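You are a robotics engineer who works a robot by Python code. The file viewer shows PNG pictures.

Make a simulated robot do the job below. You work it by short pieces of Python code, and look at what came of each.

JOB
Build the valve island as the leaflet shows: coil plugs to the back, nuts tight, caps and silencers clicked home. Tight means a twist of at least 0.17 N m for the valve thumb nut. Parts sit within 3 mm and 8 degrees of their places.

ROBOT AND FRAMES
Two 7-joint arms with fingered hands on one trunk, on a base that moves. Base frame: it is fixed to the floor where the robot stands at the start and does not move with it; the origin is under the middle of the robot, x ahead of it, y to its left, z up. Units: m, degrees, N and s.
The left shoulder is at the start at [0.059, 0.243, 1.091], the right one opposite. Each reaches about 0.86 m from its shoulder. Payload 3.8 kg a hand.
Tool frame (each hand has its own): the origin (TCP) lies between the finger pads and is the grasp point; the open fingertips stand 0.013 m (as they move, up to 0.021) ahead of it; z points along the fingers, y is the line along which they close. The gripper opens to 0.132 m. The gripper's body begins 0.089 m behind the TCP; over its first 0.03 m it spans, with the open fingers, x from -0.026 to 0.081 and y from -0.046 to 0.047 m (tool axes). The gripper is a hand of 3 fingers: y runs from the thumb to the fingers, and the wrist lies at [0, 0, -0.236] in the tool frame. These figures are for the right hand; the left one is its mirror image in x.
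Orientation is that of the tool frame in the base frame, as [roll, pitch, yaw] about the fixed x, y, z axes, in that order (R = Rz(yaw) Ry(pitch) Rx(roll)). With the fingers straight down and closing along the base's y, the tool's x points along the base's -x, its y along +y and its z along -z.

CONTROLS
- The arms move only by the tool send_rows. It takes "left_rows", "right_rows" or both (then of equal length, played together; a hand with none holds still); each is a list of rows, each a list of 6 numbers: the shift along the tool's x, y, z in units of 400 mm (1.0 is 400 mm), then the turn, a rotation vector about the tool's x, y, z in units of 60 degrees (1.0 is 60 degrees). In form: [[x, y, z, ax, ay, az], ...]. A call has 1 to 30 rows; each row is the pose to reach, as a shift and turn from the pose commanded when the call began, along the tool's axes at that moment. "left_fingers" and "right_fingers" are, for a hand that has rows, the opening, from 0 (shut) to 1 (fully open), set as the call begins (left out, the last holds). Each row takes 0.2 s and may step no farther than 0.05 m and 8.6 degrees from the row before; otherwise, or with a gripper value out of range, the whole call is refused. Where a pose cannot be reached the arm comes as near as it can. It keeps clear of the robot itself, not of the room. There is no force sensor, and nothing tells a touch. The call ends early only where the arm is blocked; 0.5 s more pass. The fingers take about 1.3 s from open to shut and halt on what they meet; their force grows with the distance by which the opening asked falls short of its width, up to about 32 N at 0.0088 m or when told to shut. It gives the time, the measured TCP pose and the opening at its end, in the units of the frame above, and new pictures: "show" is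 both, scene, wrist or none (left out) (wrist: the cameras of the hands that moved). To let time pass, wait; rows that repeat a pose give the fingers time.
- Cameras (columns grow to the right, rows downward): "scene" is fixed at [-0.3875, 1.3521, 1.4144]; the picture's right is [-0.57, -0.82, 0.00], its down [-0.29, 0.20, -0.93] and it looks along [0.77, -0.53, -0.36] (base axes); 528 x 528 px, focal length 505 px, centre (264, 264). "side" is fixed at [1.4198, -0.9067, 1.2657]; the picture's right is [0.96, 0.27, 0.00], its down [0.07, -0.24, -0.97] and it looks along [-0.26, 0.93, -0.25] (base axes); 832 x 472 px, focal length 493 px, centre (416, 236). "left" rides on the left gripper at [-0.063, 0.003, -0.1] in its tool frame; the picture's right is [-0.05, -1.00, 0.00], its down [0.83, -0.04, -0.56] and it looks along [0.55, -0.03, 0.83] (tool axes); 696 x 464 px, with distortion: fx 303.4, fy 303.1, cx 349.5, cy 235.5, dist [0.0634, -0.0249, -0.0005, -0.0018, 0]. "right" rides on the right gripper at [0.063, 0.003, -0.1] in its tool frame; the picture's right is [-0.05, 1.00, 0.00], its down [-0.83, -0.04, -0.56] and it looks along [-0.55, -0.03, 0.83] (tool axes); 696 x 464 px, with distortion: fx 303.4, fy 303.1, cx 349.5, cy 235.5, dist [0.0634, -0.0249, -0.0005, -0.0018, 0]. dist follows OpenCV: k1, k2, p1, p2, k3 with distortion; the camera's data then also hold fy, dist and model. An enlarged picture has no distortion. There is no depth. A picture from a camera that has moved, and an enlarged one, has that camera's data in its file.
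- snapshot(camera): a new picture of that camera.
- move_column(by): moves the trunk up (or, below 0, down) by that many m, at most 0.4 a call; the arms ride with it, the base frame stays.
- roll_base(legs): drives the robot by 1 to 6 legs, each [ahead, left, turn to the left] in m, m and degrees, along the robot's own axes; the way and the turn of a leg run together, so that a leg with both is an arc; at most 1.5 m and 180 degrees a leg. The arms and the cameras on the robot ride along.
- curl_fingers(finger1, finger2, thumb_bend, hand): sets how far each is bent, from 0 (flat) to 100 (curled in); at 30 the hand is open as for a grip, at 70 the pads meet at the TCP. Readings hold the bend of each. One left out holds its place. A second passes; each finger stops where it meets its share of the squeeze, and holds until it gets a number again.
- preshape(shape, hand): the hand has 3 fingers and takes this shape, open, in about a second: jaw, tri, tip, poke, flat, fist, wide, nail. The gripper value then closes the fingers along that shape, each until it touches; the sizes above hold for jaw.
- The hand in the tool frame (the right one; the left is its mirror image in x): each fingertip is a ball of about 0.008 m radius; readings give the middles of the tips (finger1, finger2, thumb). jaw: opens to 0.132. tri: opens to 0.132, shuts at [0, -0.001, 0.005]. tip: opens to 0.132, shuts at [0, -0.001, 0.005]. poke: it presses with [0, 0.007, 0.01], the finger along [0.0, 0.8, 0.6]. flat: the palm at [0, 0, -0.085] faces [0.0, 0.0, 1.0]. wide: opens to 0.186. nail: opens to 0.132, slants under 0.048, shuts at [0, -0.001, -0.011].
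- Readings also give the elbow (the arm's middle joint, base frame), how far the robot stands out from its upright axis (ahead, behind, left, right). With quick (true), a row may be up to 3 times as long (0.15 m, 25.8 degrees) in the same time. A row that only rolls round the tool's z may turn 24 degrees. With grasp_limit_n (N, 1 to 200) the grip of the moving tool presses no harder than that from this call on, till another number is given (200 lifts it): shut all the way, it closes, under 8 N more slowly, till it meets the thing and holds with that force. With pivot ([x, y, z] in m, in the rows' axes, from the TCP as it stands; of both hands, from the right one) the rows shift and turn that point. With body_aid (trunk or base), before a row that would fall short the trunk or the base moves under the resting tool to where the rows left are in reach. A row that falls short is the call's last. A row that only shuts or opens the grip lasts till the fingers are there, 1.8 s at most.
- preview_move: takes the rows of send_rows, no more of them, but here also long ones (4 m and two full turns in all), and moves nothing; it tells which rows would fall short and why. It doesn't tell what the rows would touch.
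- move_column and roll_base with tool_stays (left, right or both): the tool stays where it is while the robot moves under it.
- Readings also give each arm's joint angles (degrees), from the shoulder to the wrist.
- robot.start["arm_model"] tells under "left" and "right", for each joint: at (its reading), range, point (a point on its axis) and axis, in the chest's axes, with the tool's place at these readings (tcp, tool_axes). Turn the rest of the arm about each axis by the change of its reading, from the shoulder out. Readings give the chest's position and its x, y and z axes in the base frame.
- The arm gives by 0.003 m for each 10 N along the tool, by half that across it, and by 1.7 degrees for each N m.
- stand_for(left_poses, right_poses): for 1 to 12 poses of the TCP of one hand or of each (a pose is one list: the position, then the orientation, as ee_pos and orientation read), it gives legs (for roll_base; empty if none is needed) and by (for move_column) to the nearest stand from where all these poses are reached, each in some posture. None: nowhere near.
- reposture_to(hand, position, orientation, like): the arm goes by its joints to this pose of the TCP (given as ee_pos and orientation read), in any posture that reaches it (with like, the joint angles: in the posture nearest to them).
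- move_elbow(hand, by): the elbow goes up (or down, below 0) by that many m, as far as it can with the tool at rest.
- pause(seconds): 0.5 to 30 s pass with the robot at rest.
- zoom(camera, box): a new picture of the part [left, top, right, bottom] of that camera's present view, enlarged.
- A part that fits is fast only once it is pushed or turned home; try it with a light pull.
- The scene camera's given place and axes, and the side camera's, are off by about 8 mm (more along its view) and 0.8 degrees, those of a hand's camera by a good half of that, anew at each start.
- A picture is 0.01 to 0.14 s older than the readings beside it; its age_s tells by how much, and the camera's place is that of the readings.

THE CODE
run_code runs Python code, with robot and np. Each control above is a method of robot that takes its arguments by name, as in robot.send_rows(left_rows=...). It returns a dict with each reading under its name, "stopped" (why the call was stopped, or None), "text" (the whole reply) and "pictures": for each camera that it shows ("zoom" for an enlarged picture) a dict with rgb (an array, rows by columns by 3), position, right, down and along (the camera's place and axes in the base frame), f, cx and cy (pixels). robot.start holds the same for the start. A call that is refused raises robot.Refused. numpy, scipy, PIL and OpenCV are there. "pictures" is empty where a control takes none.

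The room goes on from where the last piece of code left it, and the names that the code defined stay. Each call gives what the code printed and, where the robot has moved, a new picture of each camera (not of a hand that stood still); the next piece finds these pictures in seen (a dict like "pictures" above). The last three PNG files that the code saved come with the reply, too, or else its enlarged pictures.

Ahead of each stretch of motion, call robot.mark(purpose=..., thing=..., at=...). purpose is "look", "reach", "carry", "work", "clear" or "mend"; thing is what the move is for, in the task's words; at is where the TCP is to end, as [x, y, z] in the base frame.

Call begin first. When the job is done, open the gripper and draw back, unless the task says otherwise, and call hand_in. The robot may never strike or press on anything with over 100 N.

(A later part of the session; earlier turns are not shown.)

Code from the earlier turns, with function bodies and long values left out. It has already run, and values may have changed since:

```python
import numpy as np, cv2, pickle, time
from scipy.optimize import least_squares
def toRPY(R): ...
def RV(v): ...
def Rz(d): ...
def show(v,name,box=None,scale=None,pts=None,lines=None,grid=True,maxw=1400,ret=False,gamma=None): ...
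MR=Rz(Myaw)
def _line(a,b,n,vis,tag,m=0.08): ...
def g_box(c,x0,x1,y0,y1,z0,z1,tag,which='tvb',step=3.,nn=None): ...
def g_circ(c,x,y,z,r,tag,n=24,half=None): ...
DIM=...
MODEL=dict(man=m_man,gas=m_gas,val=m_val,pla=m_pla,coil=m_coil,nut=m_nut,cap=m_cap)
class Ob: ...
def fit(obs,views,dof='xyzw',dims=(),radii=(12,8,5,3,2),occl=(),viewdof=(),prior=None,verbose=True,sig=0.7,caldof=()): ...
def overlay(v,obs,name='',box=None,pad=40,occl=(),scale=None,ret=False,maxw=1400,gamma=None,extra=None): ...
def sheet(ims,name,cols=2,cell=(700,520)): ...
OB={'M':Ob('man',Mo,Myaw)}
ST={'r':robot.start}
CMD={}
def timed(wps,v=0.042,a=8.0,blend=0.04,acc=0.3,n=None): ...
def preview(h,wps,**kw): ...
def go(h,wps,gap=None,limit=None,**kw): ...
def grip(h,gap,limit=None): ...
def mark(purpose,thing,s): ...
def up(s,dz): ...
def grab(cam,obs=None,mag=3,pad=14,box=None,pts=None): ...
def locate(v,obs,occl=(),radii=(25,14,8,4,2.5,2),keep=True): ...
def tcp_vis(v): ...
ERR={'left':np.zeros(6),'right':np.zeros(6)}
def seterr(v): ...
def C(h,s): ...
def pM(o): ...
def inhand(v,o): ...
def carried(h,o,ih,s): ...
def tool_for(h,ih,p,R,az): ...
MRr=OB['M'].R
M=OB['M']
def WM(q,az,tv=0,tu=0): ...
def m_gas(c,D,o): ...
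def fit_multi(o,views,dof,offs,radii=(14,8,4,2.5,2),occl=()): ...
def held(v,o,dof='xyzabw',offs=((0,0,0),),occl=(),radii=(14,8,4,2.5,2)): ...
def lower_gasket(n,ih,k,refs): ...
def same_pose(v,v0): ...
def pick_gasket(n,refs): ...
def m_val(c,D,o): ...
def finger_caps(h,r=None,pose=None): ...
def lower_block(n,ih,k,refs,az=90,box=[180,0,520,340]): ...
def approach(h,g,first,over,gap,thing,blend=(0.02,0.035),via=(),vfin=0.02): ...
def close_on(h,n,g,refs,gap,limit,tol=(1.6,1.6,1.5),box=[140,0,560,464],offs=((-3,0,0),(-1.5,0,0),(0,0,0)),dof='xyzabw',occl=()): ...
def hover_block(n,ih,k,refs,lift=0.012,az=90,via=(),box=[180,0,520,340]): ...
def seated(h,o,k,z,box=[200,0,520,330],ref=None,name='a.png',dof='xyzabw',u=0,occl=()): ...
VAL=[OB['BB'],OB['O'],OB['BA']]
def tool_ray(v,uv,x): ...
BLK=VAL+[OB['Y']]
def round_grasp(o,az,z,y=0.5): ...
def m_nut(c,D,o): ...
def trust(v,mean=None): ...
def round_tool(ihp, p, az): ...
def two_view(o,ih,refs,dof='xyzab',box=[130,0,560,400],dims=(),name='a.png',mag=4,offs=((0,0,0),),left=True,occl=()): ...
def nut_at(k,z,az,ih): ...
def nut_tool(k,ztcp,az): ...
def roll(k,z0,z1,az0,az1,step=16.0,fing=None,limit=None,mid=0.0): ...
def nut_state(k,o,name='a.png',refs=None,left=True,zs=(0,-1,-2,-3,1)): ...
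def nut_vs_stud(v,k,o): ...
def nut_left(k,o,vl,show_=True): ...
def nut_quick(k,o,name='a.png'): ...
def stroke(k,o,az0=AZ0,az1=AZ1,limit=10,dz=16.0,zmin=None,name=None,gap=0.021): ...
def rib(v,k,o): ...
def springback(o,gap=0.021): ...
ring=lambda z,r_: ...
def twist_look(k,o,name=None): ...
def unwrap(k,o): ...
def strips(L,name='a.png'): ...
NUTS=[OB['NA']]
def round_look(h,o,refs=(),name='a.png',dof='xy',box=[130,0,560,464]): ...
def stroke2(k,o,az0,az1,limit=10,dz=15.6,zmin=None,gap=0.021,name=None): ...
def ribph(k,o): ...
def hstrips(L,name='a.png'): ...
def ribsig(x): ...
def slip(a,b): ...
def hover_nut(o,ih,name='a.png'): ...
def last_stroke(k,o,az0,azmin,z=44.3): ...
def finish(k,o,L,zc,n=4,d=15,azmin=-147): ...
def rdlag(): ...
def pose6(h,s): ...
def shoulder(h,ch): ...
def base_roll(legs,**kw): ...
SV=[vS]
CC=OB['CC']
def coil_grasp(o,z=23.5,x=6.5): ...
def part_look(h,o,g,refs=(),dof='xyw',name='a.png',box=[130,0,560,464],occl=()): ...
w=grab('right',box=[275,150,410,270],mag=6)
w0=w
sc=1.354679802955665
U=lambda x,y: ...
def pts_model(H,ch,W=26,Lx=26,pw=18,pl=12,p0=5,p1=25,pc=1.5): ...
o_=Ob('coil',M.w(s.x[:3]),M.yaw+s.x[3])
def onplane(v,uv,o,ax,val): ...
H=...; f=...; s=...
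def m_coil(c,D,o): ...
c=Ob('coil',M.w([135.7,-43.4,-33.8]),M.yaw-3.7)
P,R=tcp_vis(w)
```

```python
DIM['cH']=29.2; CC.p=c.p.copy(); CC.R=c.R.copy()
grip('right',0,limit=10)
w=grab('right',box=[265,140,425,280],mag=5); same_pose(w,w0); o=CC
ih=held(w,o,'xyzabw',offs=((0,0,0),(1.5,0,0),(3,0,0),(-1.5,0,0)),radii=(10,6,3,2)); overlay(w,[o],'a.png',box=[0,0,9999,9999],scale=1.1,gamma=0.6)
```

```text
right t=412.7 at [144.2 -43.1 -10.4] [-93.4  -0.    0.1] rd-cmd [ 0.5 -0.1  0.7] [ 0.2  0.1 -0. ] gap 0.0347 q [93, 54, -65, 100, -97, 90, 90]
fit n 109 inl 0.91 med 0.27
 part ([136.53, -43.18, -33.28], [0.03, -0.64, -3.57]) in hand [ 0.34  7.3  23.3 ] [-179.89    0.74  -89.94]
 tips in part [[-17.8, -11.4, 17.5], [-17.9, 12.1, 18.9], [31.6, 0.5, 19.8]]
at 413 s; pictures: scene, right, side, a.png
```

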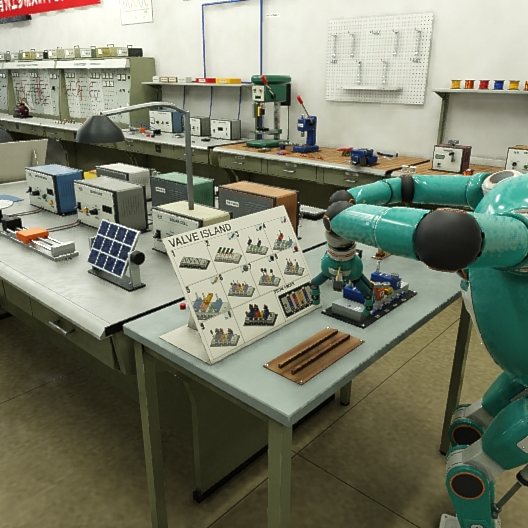

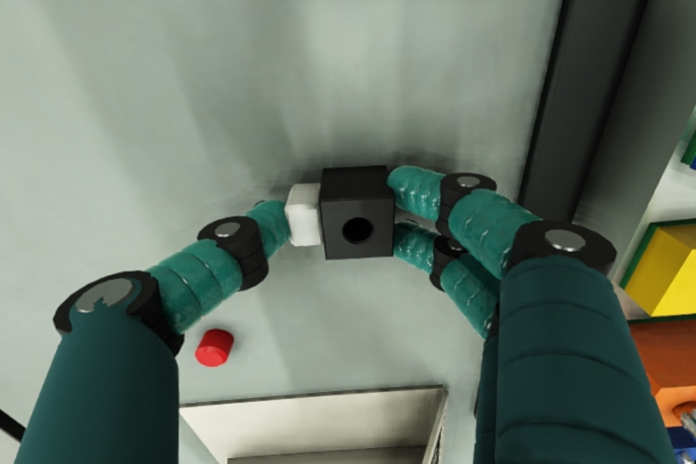

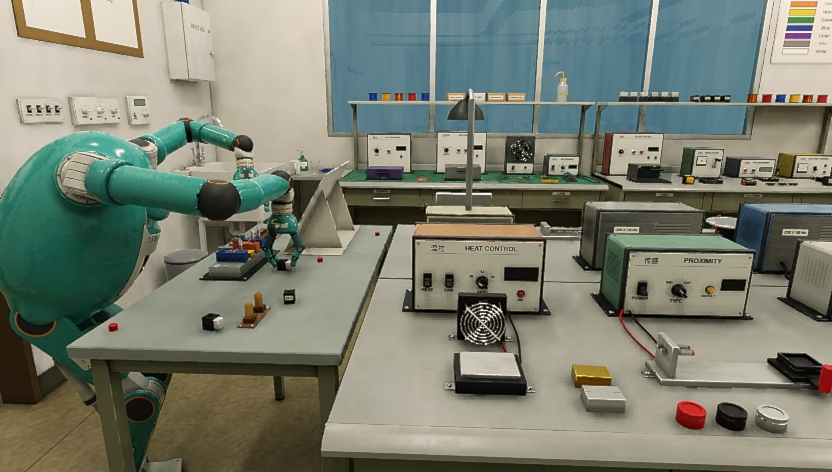

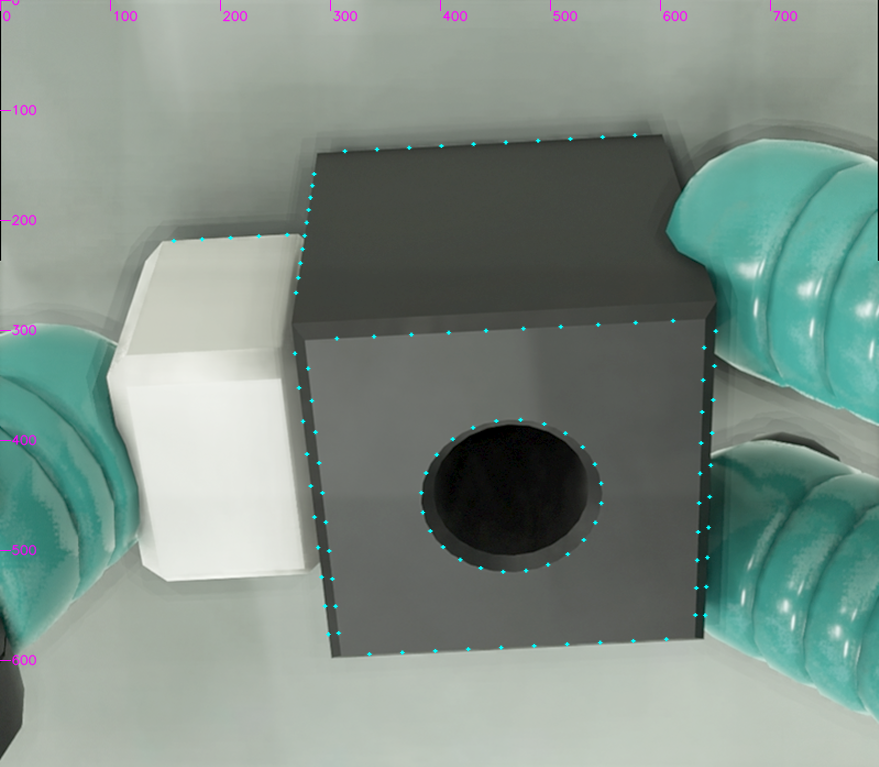

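```python
def coil_at(val,z,ih,az=-90):
    p=val.w([27.96,0,0]); q=M.l(p); return C('right',tool_for('right',ih,M.w([q[0],q[1],z]),Rz(val.yaw),az))
COILS=[]
def hover_coil(o,ih,val,name='a.png',left=True):
    carried('right',o,ih,CMD['right']+ERR['right']); refs=BLK+NUTS+COILS
    v=grab('right',box=[130,0,560,464],mag=4); trust(v); locate(v,[M]+refs,occl=[o],radii=(14,8,4,2.5,2)); s=seterr(v); carried('right',o,ih,s)
    fit([o],[v],'xyzabw',radii=(10,6,3,2)); print(' right only',pM(o)); ims=[]
    views=[v]
    if left:
        vl=grab('left',[M,o],mag=6,pad=10); vl.caps=finger_caps('left')+finger_caps('right',pose=tcp_vis(v)); locate(vl,[M]+refs,occl=[o],radii=(14,8,5,3,2),keep=False); ST['vl']=vl
        c=o.copy(); fit([c],[v,vl],'xyzabw',radii=(5,3,2),occl=refs); print(' both',pM(c)); views.append(vl); o.p,o.R=c.p,c.R
    c=val.copy(); fit([c],views,'xyw',radii=(5,3,2),occl=refs+[o]); print(' valve',pM(c),'was',pM(val)); val.p,val.R=c.p,c.R
    ih=inhand(v,o); print(' in hand',np.round(ih[0]*1000,2),np.round(toRPY(ih[1]),2),'coil vs stem',np.round(val.l(o.p)-[27.96,0,0],2))
    if left: ims.append(overlay(vl,[o,val],ret=True,pad=40,maxw=700,occl=refs)[::-1,::-1])
    ims.append(overlay(v,[o,val],ret=True,pad=60,maxw=700,occl=refs,gamma=0.7)); sheet(ims,name,cell=(700,640)); return v,ih
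val=VAL[2]; tg=coil_at(val,73.5,ih); print(M.l(tg[:3]),tg[3:])
W=[up(CMD['right'],0.105),up(tg,0.022),tg]; bl=[0.045,0.018]; vv=[0.035,0.042,0.015]
P=timed([CMD['right']]+W,blend=bl,v=vv); print(np.round(np.c_[[M.l(p[:3]) for p in P],P[:,3]],0))
r=preview('right',W,blend=bl)
if 'every row' in r['text']:
    mark('carry','coil',tg); go('right',W,blend=bl,v=vv)
    v,ih=hover_coil(o,ih,val)
```

```text
[ 35.032  -71.0458  96.099 ] [-90.0374  -0.3748   0.7964]
[[144. -43.  -6. -94.]
 [144. -43.  11. -94.]
 [144. -43.  38. -94.]
 [140. -44.  71. -94.]
 [120. -49.  96. -93.]
 [ 84. -58. 107. -92.]
 [ 56. -66. 113. -91.]
 [ 38. -70. 114. -90.]
 [ 35. -71. 102. -90.]
 [ 35. -71.  96. -90.]]
right 9 every row is in reach
right fingertips at the last pose, as now bent (base frame): [[0.547, 0.274, 0.927], [0.541, 0.297, 0.927], [0.594, 0.297, 0.927]]
right t=415.2 at [ 36.5 -70.   94.6] [-90.2  -0.3   0.7] rd-cmd [ 1.4  1.2 -1.8] [-0.2  0.1 -0.1] gap 0.0343 q [101, 60, -58, 124, -82, 99, 107]
fit n 522 inl 0.93 med 0.44 {}
 view shift (M, mm) [ 0.8  -0.07 -1.38] rot [0.08 0.1  0.  ] sd [0.07 0.05 0.04]
 tcp(vis) [ 36.17 -70.48  96.14] [-90.19  -0.23   0.81] err [ 1.06  0.64 -0.3 ] [-0.15  0.14  0.01]
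fit n 106 inl 0.98 med 0.24 {}
 right only ([28.52, -70.56, 72.57], [0.22, 0.1, -0.41])
fit n 979 inl 0.89 med 0.44 {}
 view shift (M, mm) [-0.34 -0.47  2.02] rot [ 0.01 -0.12  0.05] sd [0.07 0.06 0.08]
fit n 192 inl 0.99 med 0.29 {}
 both ([28.48, -70.64, 72.73], [0.22, 0.17, -0.35])
fit n 245 inl 0.97 med 0.32 {}
 valve ([-0.46, -71.58, 2.8], [0.0, 0.0, -0.35]) was ([-0.43, -71.54, 2.8], [0.0, 0.0, -0.16])
 in hand [ 0.25  7.27 23.18] [-179.73    0.67  -89.91] coil vs stem [ 0.97  1.11 69.93]
at 415 s; pictures: scene, right, side, a.png
```

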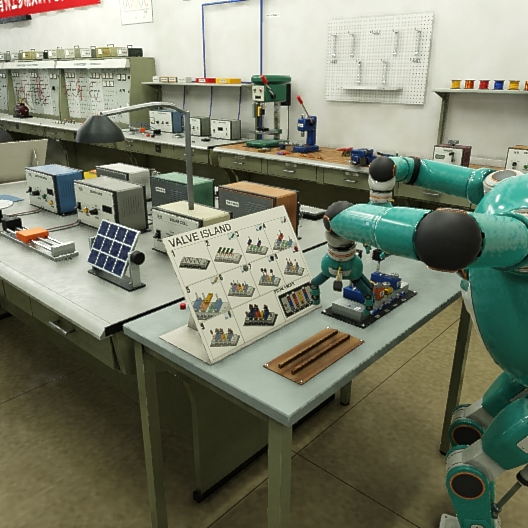

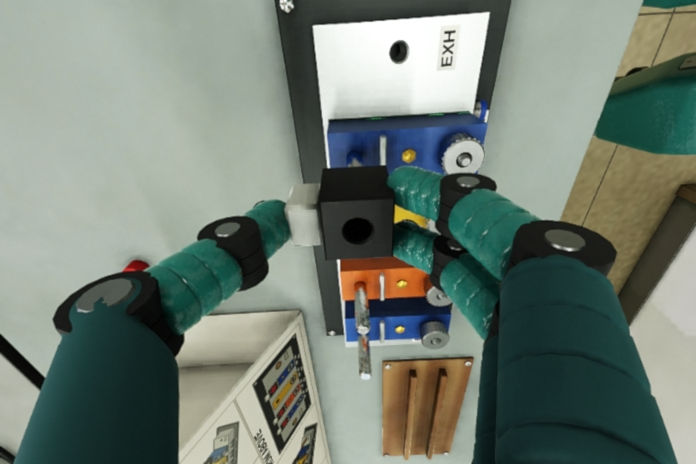

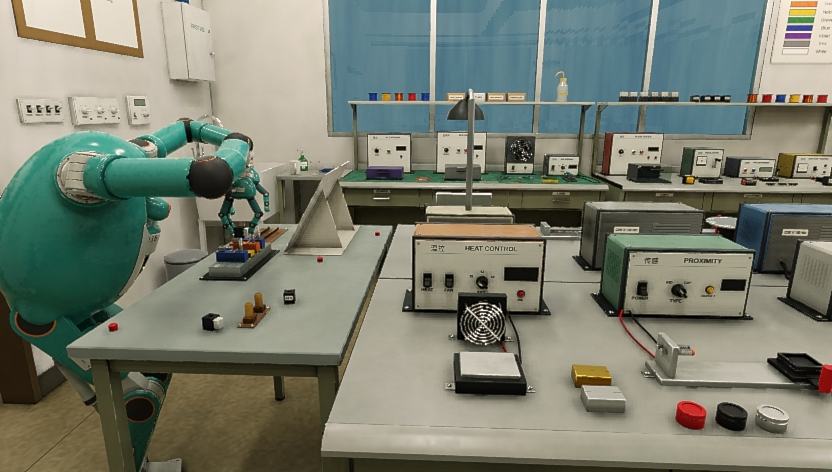

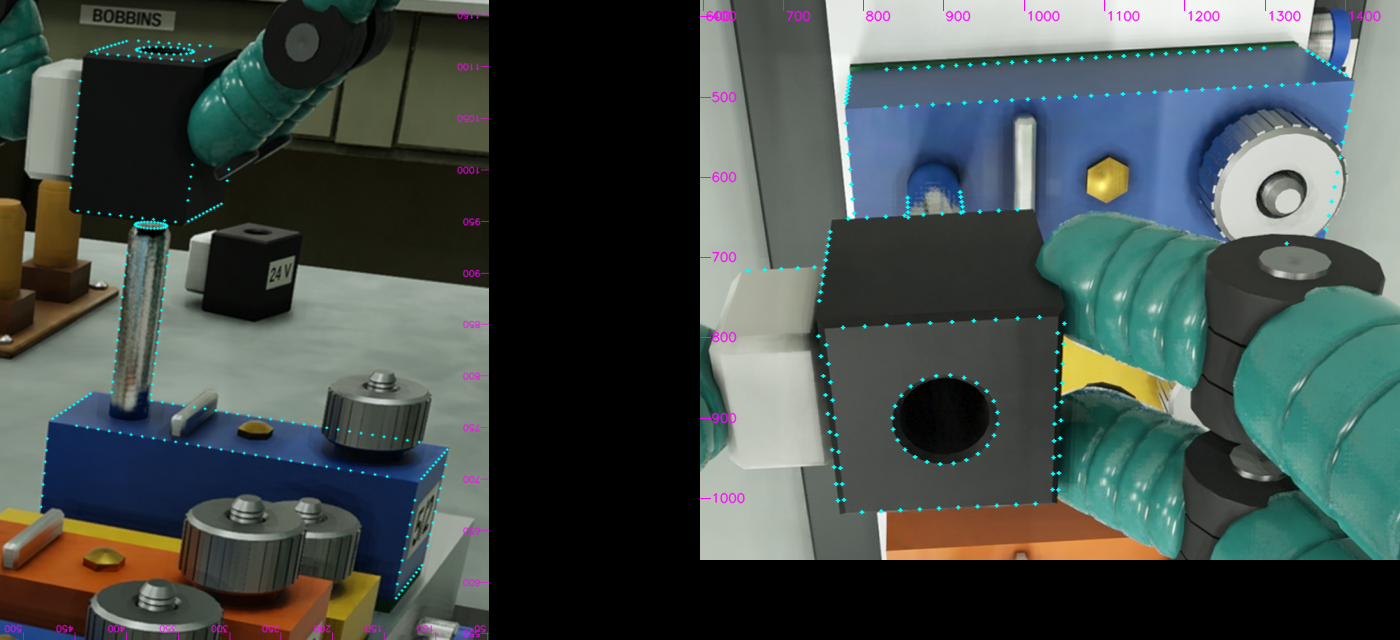

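```python
def seat_coil(o,ih,val,name='a.png'):
    a=coil_at(val,70.2,ih); b=coil_at(val,62,ih); c=coil_at(val,28.2,ih)
    for s in(a,b,c): s[:3]+=MRr[:,0]*0.00015
    mark('carry','coil',c); go('right',[a,b,c],v=[0.002,0.004,0.008],blend=[0.0008,0.002])
    o.o['on']=True; carried('right',o,ih,CMD['right']+ERR['right']); refs=BLK+NUTS+COILS
    v=grab('right',box=[130,0,560,464],mag=4); trust(v); locate(v,[M]+refs,occl=[o],radii=(14,8,4,2.5,2),keep=False); s=seterr(v); carried('right',o,ih,s)
    fit_multi(o,[v],'xyzabw',[(0,0,0),(0,0,3),(0,0,6)],radii=(10,6,3,2)); print(' seated',pM(o),'vs stem',np.round(val.l(o.p)-[27.96,0,26],2))
    vl=grab('left',[val,o],mag=6,pad=10); same_pose(vl,ST['vl']); vl.caps=finger_caps('left')+finger_caps('right',pose=tcp_vis(v))
    sheet([overlay(vl,[o,val],ret=True,pad=40,maxw=700,occl=refs)[::-1,::-1],overlay(v,[o,val],ret=True,pad=60,maxw=700,occl=refs,gamma=0.7)],name,cell=(700,640))
seat_coil(o,ih,val)
```

```text
right t=417.7 at [ 33.8 -72.6  50.9] [-90.   -0.4   0.5] rd-cmd [-0.4 -0.5 -1. ] [ 0.   0.1 -0.1] gap 0.0343 q [96, 60, -61, 125, -89, 96, 107]
fit n 484 inl 0.85 med 0.36 {}
 view shift (M, mm) [ 0.39 -1.22  0.09] rot [ 0.05  0.04 -0.05] sd [0.04 0.03 0.03]
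 tcp(vis) [ 34.9  -72.33  53.35] [-89.95  -0.42   0.47] err [ 0.69 -0.2   1.41] [ 0.09  0.12 -0.11]
fit n 105 inl 0.97 med 0.21
 seated ([27.4, -72.62, 29.88], [-0.05, -0.17, -0.16]) vs stem [-0.1  -0.87  1.08]
at 418 s; pictures: scene, right, side, a.png
```

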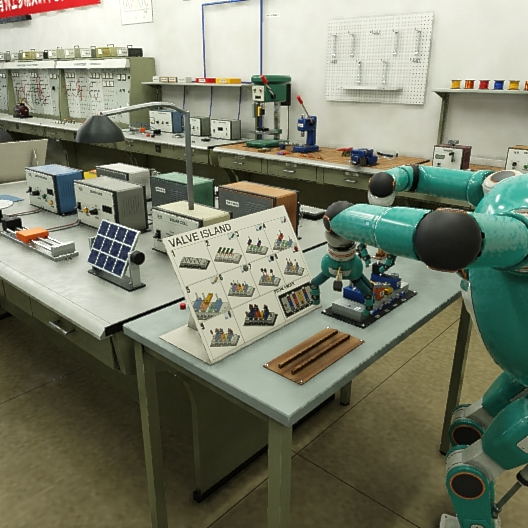

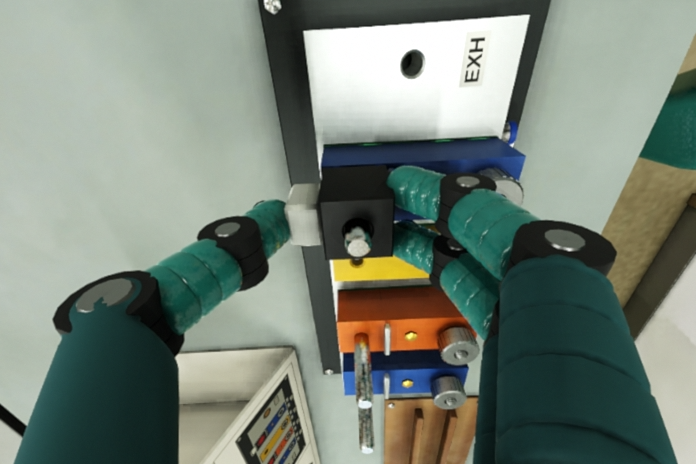

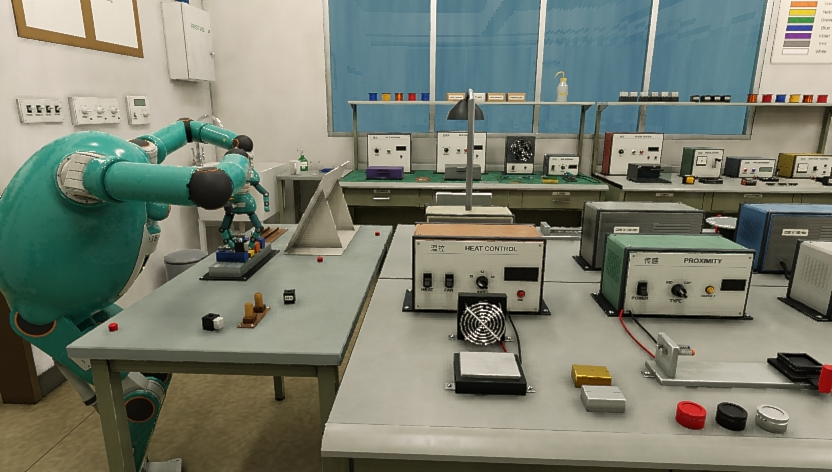

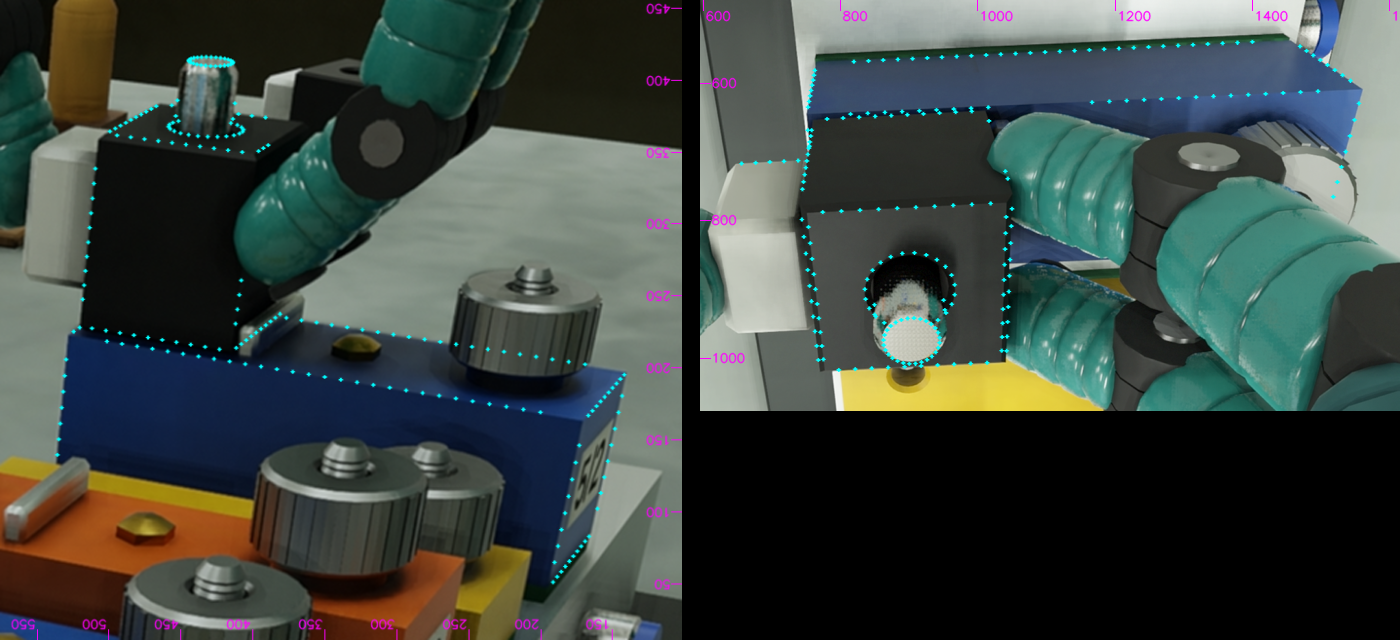

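```python
def release_coil(o,val,name='a.png'):
    mark('clear','coil',CMD['right']); grip('right',0.054); refs=BLK+NUTS+COILS
    v=grab('right',box=[130,0,560,464],mag=4); trust(v); locate(v,[M]+refs,occl=[o],radii=(14,8,4,2.5,2),keep=False); seterr(v)
    vl=grab('left',[val,o],mag=6,pad=10); same_pose(vl,ST['vl']); vl.caps=finger_caps('left')+finger_caps('right',pose=tcp_vis(v))
    o.p=val.w([27.96,0,26]); o.R=val.R.copy()
    fit([o],[v,vl],'xyzabw',radii=(10,6,3,2),occl=refs); print(' rests',pM(o),'vs stem',np.round(val.l(o.p)-[27.96,0,26],2))
    sheet([overlay(vl,[o,val],ret=True,pad=40,maxw=700,occl=refs)[::-1,::-1],overlay(v,[o,val],ret=True,pad=60,maxw=700,occl=refs,gamma=0.7)],name,cell=(700,640))
    COILS.append(o); val.o['coil']=True
release_coil(o,val)
CB=OB['CB']; CB.p[2]=M.w([0,0,-33.8])[2]
ERR['right']=np.r_[MR@np.array([0.5,0.0,0.6])/1000,0,0.1,-0.05]
g=coil_grasp(CB,x=7); print(M.l(g[:3]),g[3])
W=[up(CMD['right'],0.055),WM([195,-255,85],-5),up(C('right',g),0.05),C('right',g)]; bl=[0.015,0.05,0.025]; vv=[0.03,0.042,0.042,0.02]
preview('right',W,blend=bl)
P=timed([CMD['right']]+W,blend=bl,v=vv); print(np.round(np.c_[[M.l(p[:3]) for p in P],P[:,3]],0))
```

```text
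right t=418.8 at [ 33.8 -72.6  51. ] [-90.   -0.4   0.5] rd-cmd [-0.4 -0.5 -0.9] [ 0.   0.1 -0.1] gap 0.0526 q [96, 60, -61, 125, -88, 96, 107]
fit n 518 inl 0.83 med 0.38 {}
 view shift (M, mm) [ 0.4  -1.26 -0.34] rot [ 0.06  0.04 -0.05] sd [0.04 0.03 0.03]
 tcp(vis) [ 34.89 -72.36  53.02] [-89.95  -0.42   0.48] err [ 0.69 -0.23  1.09] [ 0.09  0.13 -0.1 ]
fit n 200 inl 0.94 med 0.22 {}
 rests ([27.42, -72.57, 29.56], [0.07, 0.02, -0.23]) vs stem [-0.07 -0.82  0.76]
[ 231.8085 -287.8671  -10.3   ] 10.620644932143065
right 19 every row is in reach
right fingertips at the last pose, as now bent (base frame): [[0.834, 0.098, 0.82], [0.812, 0.088, 0.82], [0.795, 0.157, 0.821]]
[[  34.  -72.   57.  -90.]
 [  34.  -72.   74.  -90.]
 [  36.  -74.  101.  -89.]
 [  48.  -88.  105.  -83.]
 [  62. -104.  103.  -75.]
 [  77. -121.  101.  -67.]
 [  91. -137.   99.  -60.]
 [ 106. -153.   97.  -52.]
 [ 120. -170.   95.  -45.]
 [ 134. -186.   93.  -37.]
 [ 149. -202.   91.  -29.]
 [ 163. -219.   89.  -22.]
 [ 178. -235.   86.  -14.]
 [ 193. -251.   79.   -7.]
 [ 209. -268.   67.    1.]
 [ 223. -280.   49.    7.]
 [ 230. -286.   30.   10.]
 [ 231. -288.   11.   11.]
 [ 231. -288.   -5.   11.]
 [ 231. -288.  -11.   11.]]
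at 419 s; pictures: scene, right, side, a.png
```

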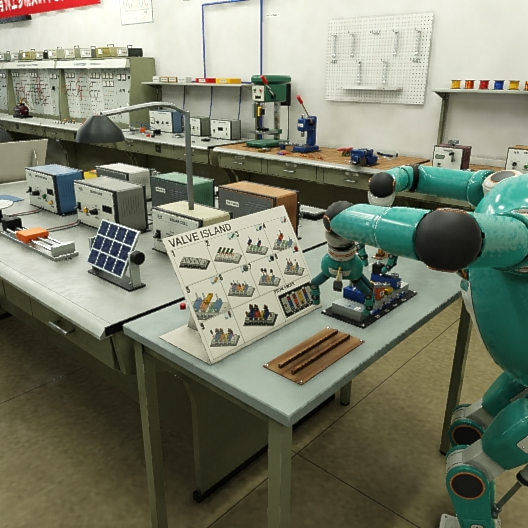

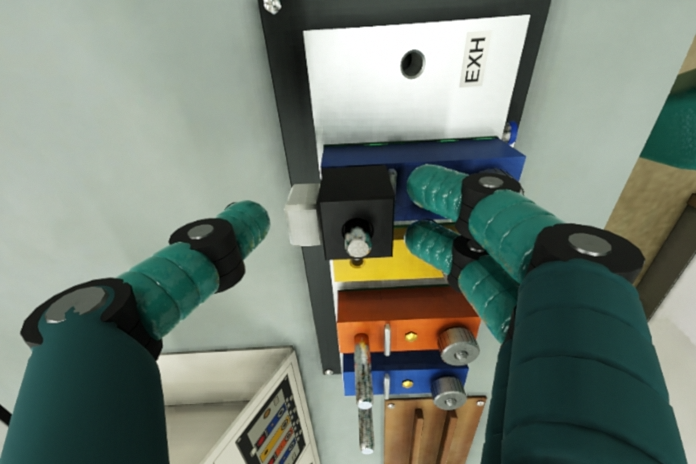

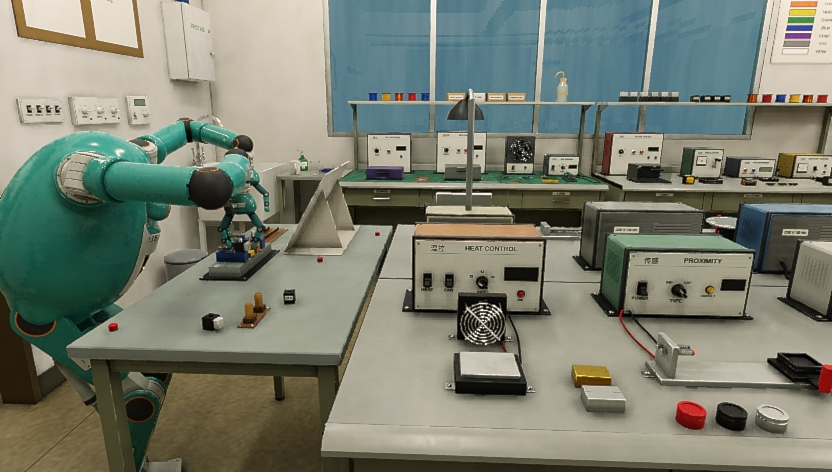

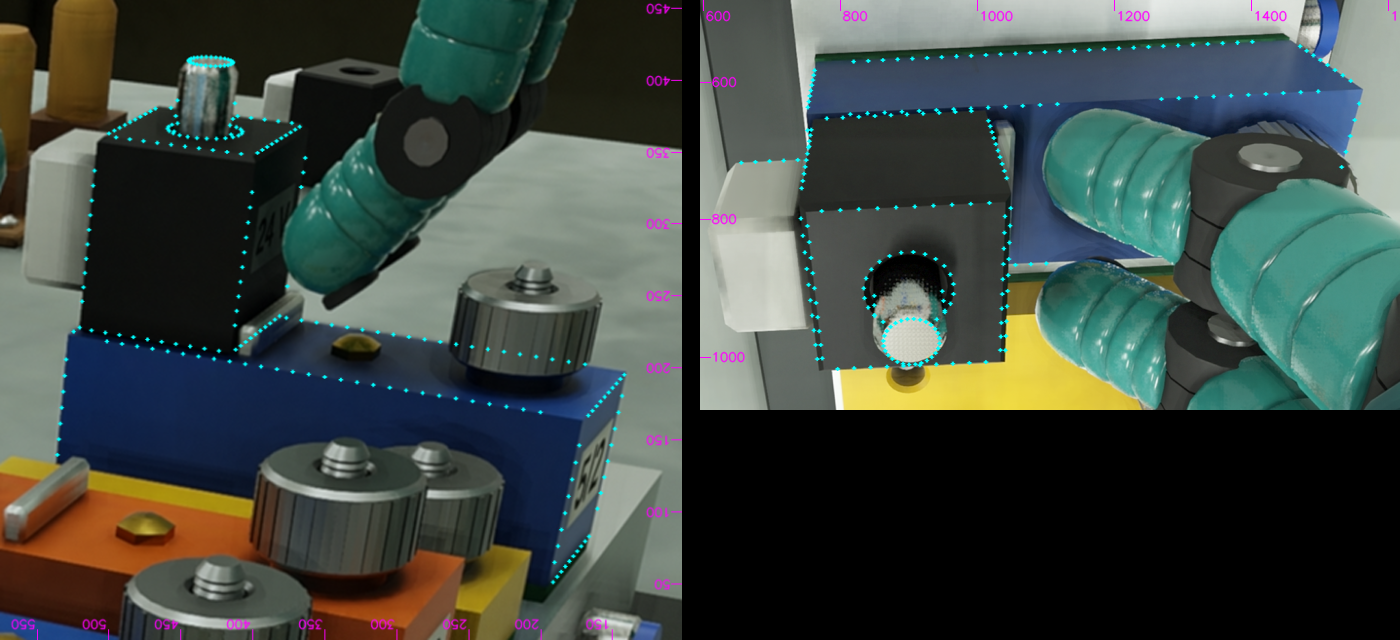

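```python
mark('reach','coil',g)
go('right',W,gap=0.058,blend=bl,v=vv)
def coil_look(o,name='a.png'):
    w=grab('right',box=[240,125,450,290],mag=5); trust(w); c=o.copy()
    fit_multi(c,[w],'xyzw',[(0,0,0),(2,0,0),(-2,0,0),(0,2,0),(0,-2,0)],radii=(12,6,3,2)); P,R=tcp_vis(w); ih=inhand(w,c)
    print(pM(c),'in hand',np.round(ih[0]*1000,2),np.round(toRPY(ih[1]),2),'tips',[np.round(c.l(P+R@t),1).tolist() for t in w.tips])
    overlay(w,[c],name,box=[0,0,9999,9999],scale=0.8,gamma=0.6); return w,c,ih
w0,c,ih=coil_look(CB)
```

```text
right t=423.2 at [ 232.3 -286.7   -8.4] [10.6  0.   0. ] rd-cmd [0.6 1.  2.2] [-0.   0.1 -0. ] gap 0.0573 q [76, 84, -55, 96, -90, 83, -49]
fit n 106 inl 0.97 med 0.27
([232.98, -294.46, -33.63], [0.0, 0.0, 100.29]) in hand [-0.02  7.48 24.79] [179.99   0.01 -89.79] tips [[-28.9, -12.5, 19.7], [-29.2, 11.7, 20.5], [44.5, -0.1, 21.0]]
at 423 s; pictures: scene, right, side, a.png
```

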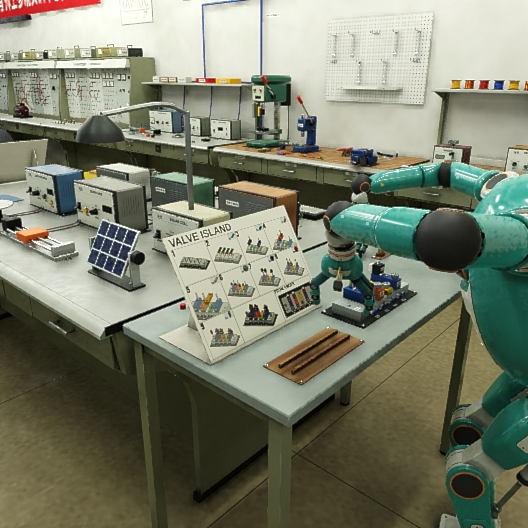

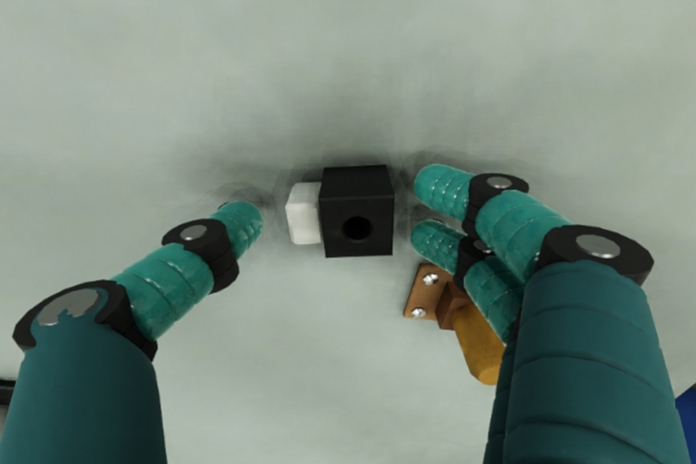

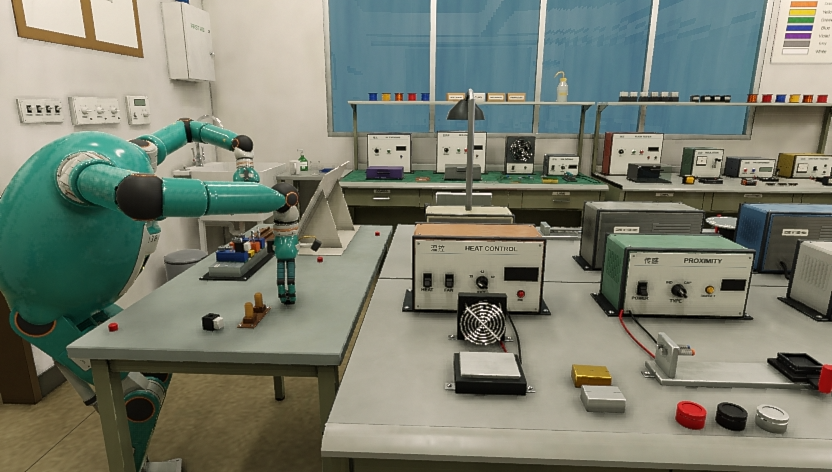

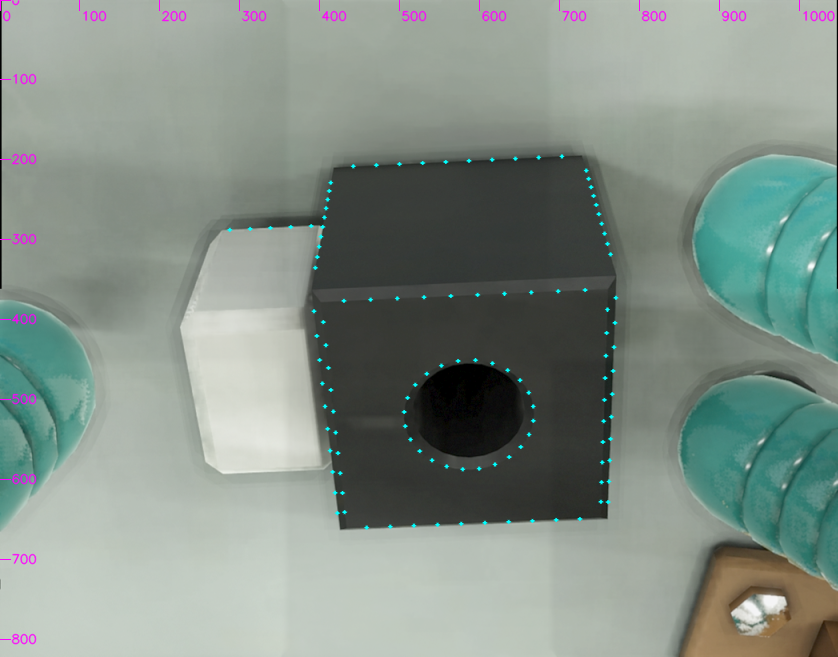

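```python
vS=grab('right',box=[390,250,540,400],mag=6); same_pose(vS,w0); SV.append(vS); show(vS,'b.png',maxw=800)
def coil_close(o,c,w0):
    o.p=c.p.copy(); o.R=c.R.copy(); grip('right',0,limit=10)
    w=grab('right',box=[265,140,425,280],mag=5); same_pose(w,w0)
    ih=held(w,o,'xyzabw',offs=((0,0,0),(1.5,0,0),(3,0,0),(-1.5,0,0)),radii=(10,6,3,2)); e=toRPY(ih[1])
    ok=abs(ih[0][0])<0.0018 and abs(ih[0][1]-0.007)<0.003 and abs(abs(e[0])-180)<2.5 and abs(e[1])<2.5 and abs(e[2]+90)<3
    if not ok: overlay(w,[o],'a.png',box=[0,0,9999,9999],scale=1.1,gamma=0.6)
    return ih,ok
o=CB; ih,ok=coil_close(o,c,w0)
if ok:
    ERR['right']=np.r_[MR@np.array([0.6,0.0,0.4])/1000,0,0.1,-0.05]
    val=VAL[1]; tg=coil_at(val,74,ih); print(M.l(tg[:3]),tg[3:])
    W=[up(CMD['right'],0.06),WM([170,-180,105],-25),up(tg,0.024),tg]; bl=[0.03,0.06,0.018]; vv=[0.03,0.042,0.042,0.015]
    P=timed([CMD['right']]+W,blend=bl,v=vv); print(np.round(np.c_[[M.l(p[:3]) for p in P],P[:,3]],0))
    r=preview('right',W,blend=bl)
    if 'every row' in r['text']:
        mark('carry','coil',tg); go('right',W,blend=bl,v=vv)
        v,ih=hover_coil(o,ih,val)
```

```text
right t=424.8 at [ 232.3 -286.7   -8.3] [10.5  0.   0. ] rd-cmd [0.6 1.  2.3] [-0.1  0.1 -0. ] gap 0.036 q [76, 84, -55, 96, -90, 83, -49]
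fit n 99 inl 0.96 med 0.23
 part ([232.68, -293.75, -33.24], [0.08, -0.5, 100.59]) in hand [-0.19  6.73 24.4 ] [-179.92    0.5   -90.09]
 tips in part [[-18.9, -12.5, 19.6], [-19.6, 11.9, 19.7], [32.7, 0.1, 19.9]]
[34.0774 23.3246 97.937 ] [-89.9105  -0.2905   0.5238]
[[ 231. -288.   -5.   11.]
 [ 231. -288.   12.   11.]
 [ 230. -285.   39.   10.]
 [ 220. -268.   59.    4.]
 [ 207. -245.   71.   -4.]
 [ 194. -222.   83.  -11.]
 [ 180. -198.   93.  -19.]
 [ 166. -175.  101.  -26.]
 [ 151. -151.  106.  -34.]
 [ 135. -128.  109.  -42.]
 [ 119. -104.  111.  -49.]
 [ 103.  -80.  113.  -57.]
 [  87.  -56.  115.  -64.]
 [  71.  -32.  117.  -72.]
 [  56.   -9.  119.  -80.]
 [  43.   10.  121.  -86.]
 [  35.   21.  117.  -89.]
 [  34.   23.  104.  -90.]
 [  34.   23.   98.  -90.]]
right 18 every row is in reach
right fingertips at the last pose, as now bent (base frame): [[0.524, 0.365, 0.928], [0.519, 0.389, 0.928], [0.572, 0.389, 0.929]]
right t=429.0 at [34.2 23.4 98.8] [-89.8  -0.3   0.2] rd-cmd [0.1 0.2 0.5] [ 0.1  0.  -0.3] gap 0.0356 q [109, 45, -65, 109, -84, 97, 108]
fit n 418 inl 0.79 med 0.43 {}
 view shift (M, mm) [ 0.37 -1.66 -1.49] rot [-0.01  0.04  0.04] sd [0.1  0.07 0.04]
 tcp(vis) [34.46 23.11 99.38] [-89.81  -0.21   0.35] err [ 0.42 -0.14  1.1 ] [ 0.1   0.08 -0.17]
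fit n 109 inl 1.00 med 0.26 {}
 right only ([27.77, 23.41, 74.68], [0.21, -0.15, 0.23])
fit n 1031 inl 0.89 med 0.43 {}
 view shift (M, mm) [-0.03 -0.48  1.83] rot [-0.   -0.1   0.03] sd [0.08 0.05 0.08]
fit n 190 inl 0.97 med 0.33 {}
 both ([27.76, 23.28, 74.95], [0.22, -0.16, 0.18])
fit n 230 inl 0.97 med 0.32 {}
 valve ([-0.26, 23.46, 2.8], [0.0, 0.0, 0.06]) was ([-0.23, 23.42, 2.8], [0.0, 0.0, 0.12])
 in hand [-0.17  6.57 24.13] [-179.65    0.55  -90.06] coil vs stem [ 0.06 -0.2  72.15]
at 429 s; pictures: scene, right, side, b.png, a.png
```

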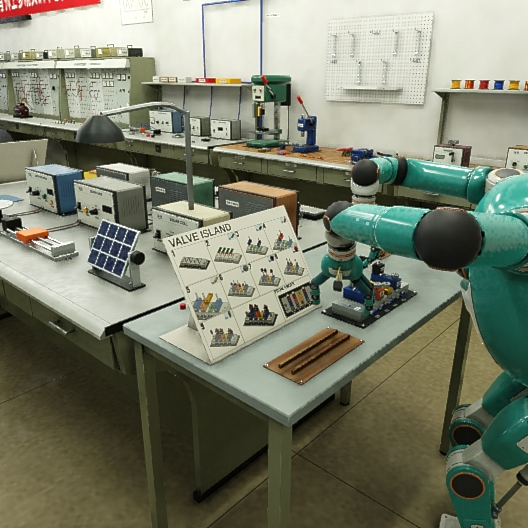

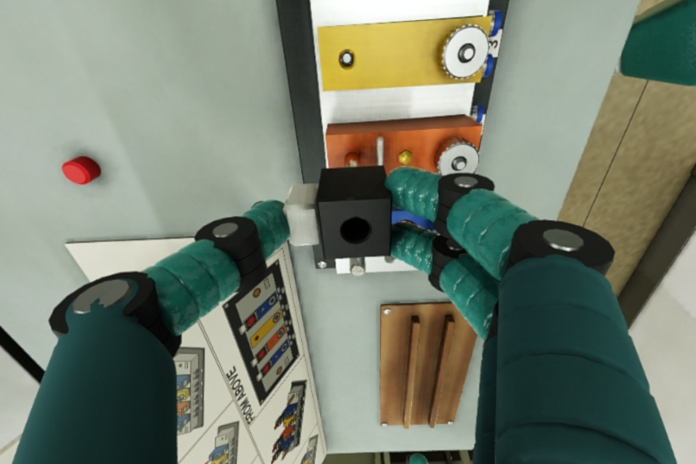

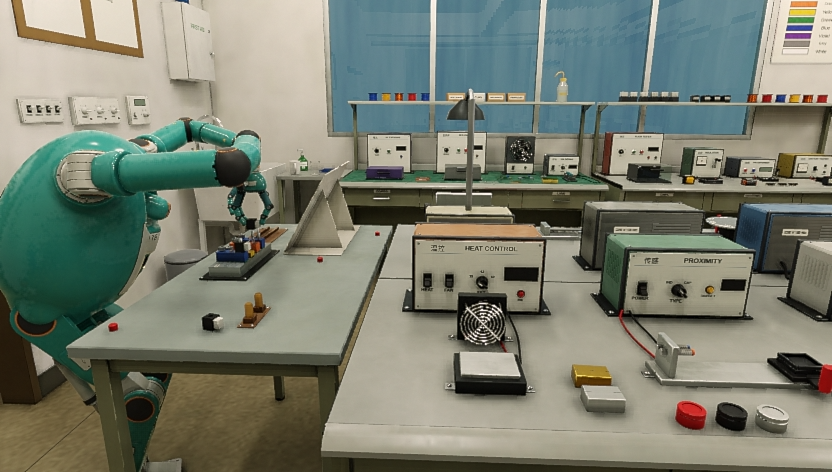

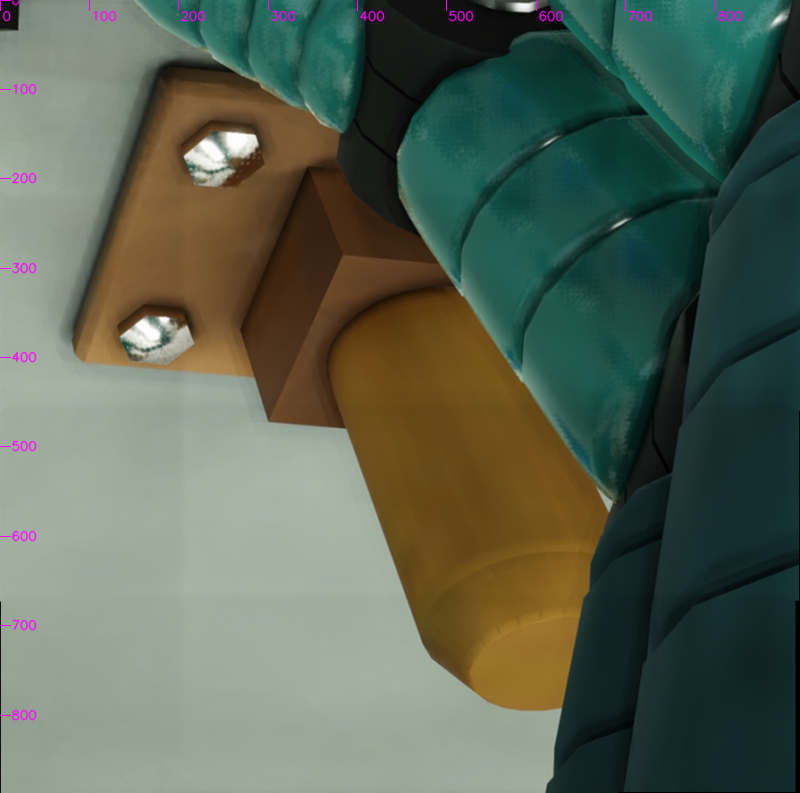

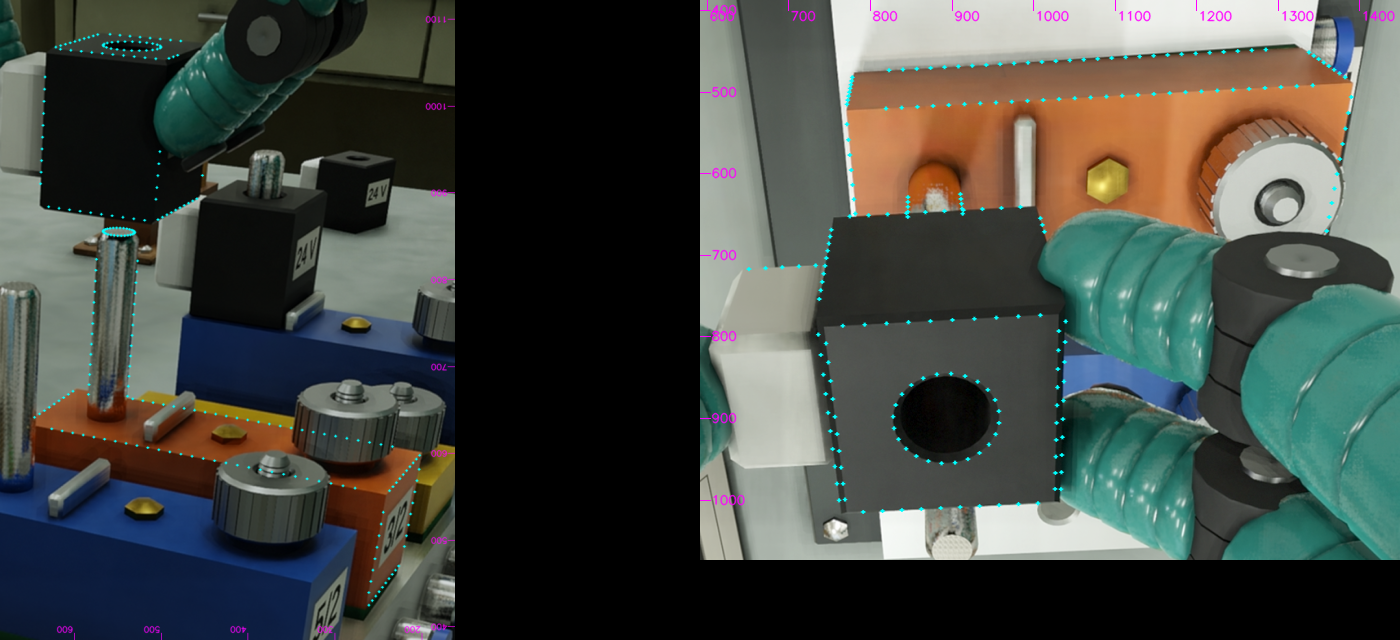

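```python
def seat_coil(o,ih,val,name='a.png'):
    a=coil_at(val,71,ih); b=coil_at(val,62,ih); c=coil_at(val,29.0,ih)
    for s in(a,b,c): s[:3]+=MRr[:,0]*0.00015+MRr[:,1]*0.0002
    mark('carry','coil',c); go('right',[a,b,c],v=[0.003,0.005,0.009],blend=[0.0008,0.002])
    o.o['on']=True; carried('right',o,ih,CMD['right']+ERR['right']); refs=BLK+NUTS+COILS
    v=grab('right',box=[130,0,560,464],mag=4); trust(v); locate(v,[M]+refs,occl=[o],radii=(14,8,4,2.5,2),keep=False); s=seterr(v); carried('right',o,ih,s)
    fit_multi(o,[v],'xyzabw',[(0,0,0),(0,0,3),(0,0,6)],radii=(10,6,3,2)); d=val.l(o.p)-[27.96,0,26.8]; print(' seated',pM(o),'vs stem',np.round(d,2))
    overlay(v,[o,val],name,pad=60,maxw=700,occl=refs,gamma=0.7); return d
d=seat_coil(o,ih,val)
if abs(d[2])<1.2:
    release_coil(o,val)
    CA=OB['CA']; CA.p[2]=M.w([0,0,-33.6])[2]
    ERR['right']=np.r_[MR@np.array([0.3,0.0,1.0])/1000,0,0.1,-0.05]
    g=coil_grasp(CA,x=7); print(M.l(g[:3]),g[3])
    W=[up(CMD['right'],0.055),WM([75,-110,108],-94),WM([108,-410,70],-104),up(C('right',g),0.045),C('right',g)]; bl=[0.015,0.05,0.05,0.025]; vv=[0.03,0.042,0.042,0.042,0.02]
    preview('right',W,blend=bl)
    P=timed([CMD['right']]+W,blend=bl,v=vv); print(np.round(np.c_[[M.l(p[:3]) for p in P],P[:,3]],0))
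```

```text
right t=431.2 at [34.3 23.6 52. ] [-89.6  -0.3   0.2] rd-cmd [ 0.1 -0.1 -0.3] [ 0.4  0.3 -0.4] gap 0.0356 q [104, 44, -68, 110, -90, 94, 108]
fit n 414 inl 0.77 med 0.56 {}
 view shift (M, mm) [ 0.55 -0.22 -0.86] rot [ 0.02 -0.01  0.02] sd [0.05 0.03 0.03]
 tcp(vis) [35.02 23.55 53.96] [-89.72  -0.25   0.29] err [ 0.82 -0.19  1.65] [ 0.31  0.3  -0.34]
fit n 107 inl 0.98 med 0.25
 seated ([28.32, 23.69, 29.43], [0.06, 0.02, 0.36]) vs stem [ 0.62  0.21 -0.17]
right t=432.6 at [35.2 23.3 52.2] [-89.8  -0.3   0.3] rd-cmd [ 1.  -0.4 -0.1] [ 0.2  0.3 -0.3] gap 0.053 q [104, 44, -68, 110, -90, 94, 108]
fit n 419 inl 0.71 med 0.66 {}
 view shift (M, mm) [ 0.67 -1.59 -0.61] rot [0.17 0.09 0.31] sd [0.05 0.05 0.03]
 tcp(vis) [34.66 23.59 52.8 ] [-89.51  -0.08   0.39] err [ 0.47 -0.14  0.49] [ 0.52  0.47 -0.24]
fit n 153 inl 0.70 med 0.60 {}
 rests ([27.93, 22.42, 29.2], [-2.5, 0.69, 0.37]) vs stem [ 0.23 -1.07  0.4 ]
[ 113.8005 -453.5163  -10.1   ] -106.00852640575437
right 18 every row is in reach
right fingertips at the last pose, as now bent (base frame): [[0.698, -0.074, 0.818], [0.699, -0.05, 0.819], [0.768, -0.066, 0.82]]
[[  34.   24.   58.  -90.]
 [  34.   24.   75.  -90.]
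 [  35.   21.  102.  -90.]
 [  45.  -10.  107.  -91.]
 [  56.  -49.  108.  -92.]
 [  68.  -88.  107.  -93.]
 [  76. -127.  105.  -95.]
 [  81. -167.  101.  -96.]
 [  86. -207.   96.  -97.]
 [  90. -247.   91.  -98.]
 [  94. -287.   86. -100.]
 [  99. -327.   81. -101.]
 [ 103. -366.   75. -102.]
 [ 108. -405.   66. -104.]
 [ 111. -436.   49. -105.]
 [ 113. -450.   30. -106.]
 [ 114. -454.   12. -106.]
 [ 114. -454.   -5. -106.]
 [ 114. -454.  -11. -106.]]
at 433 s; pictures: scene, right, side, a.png
```

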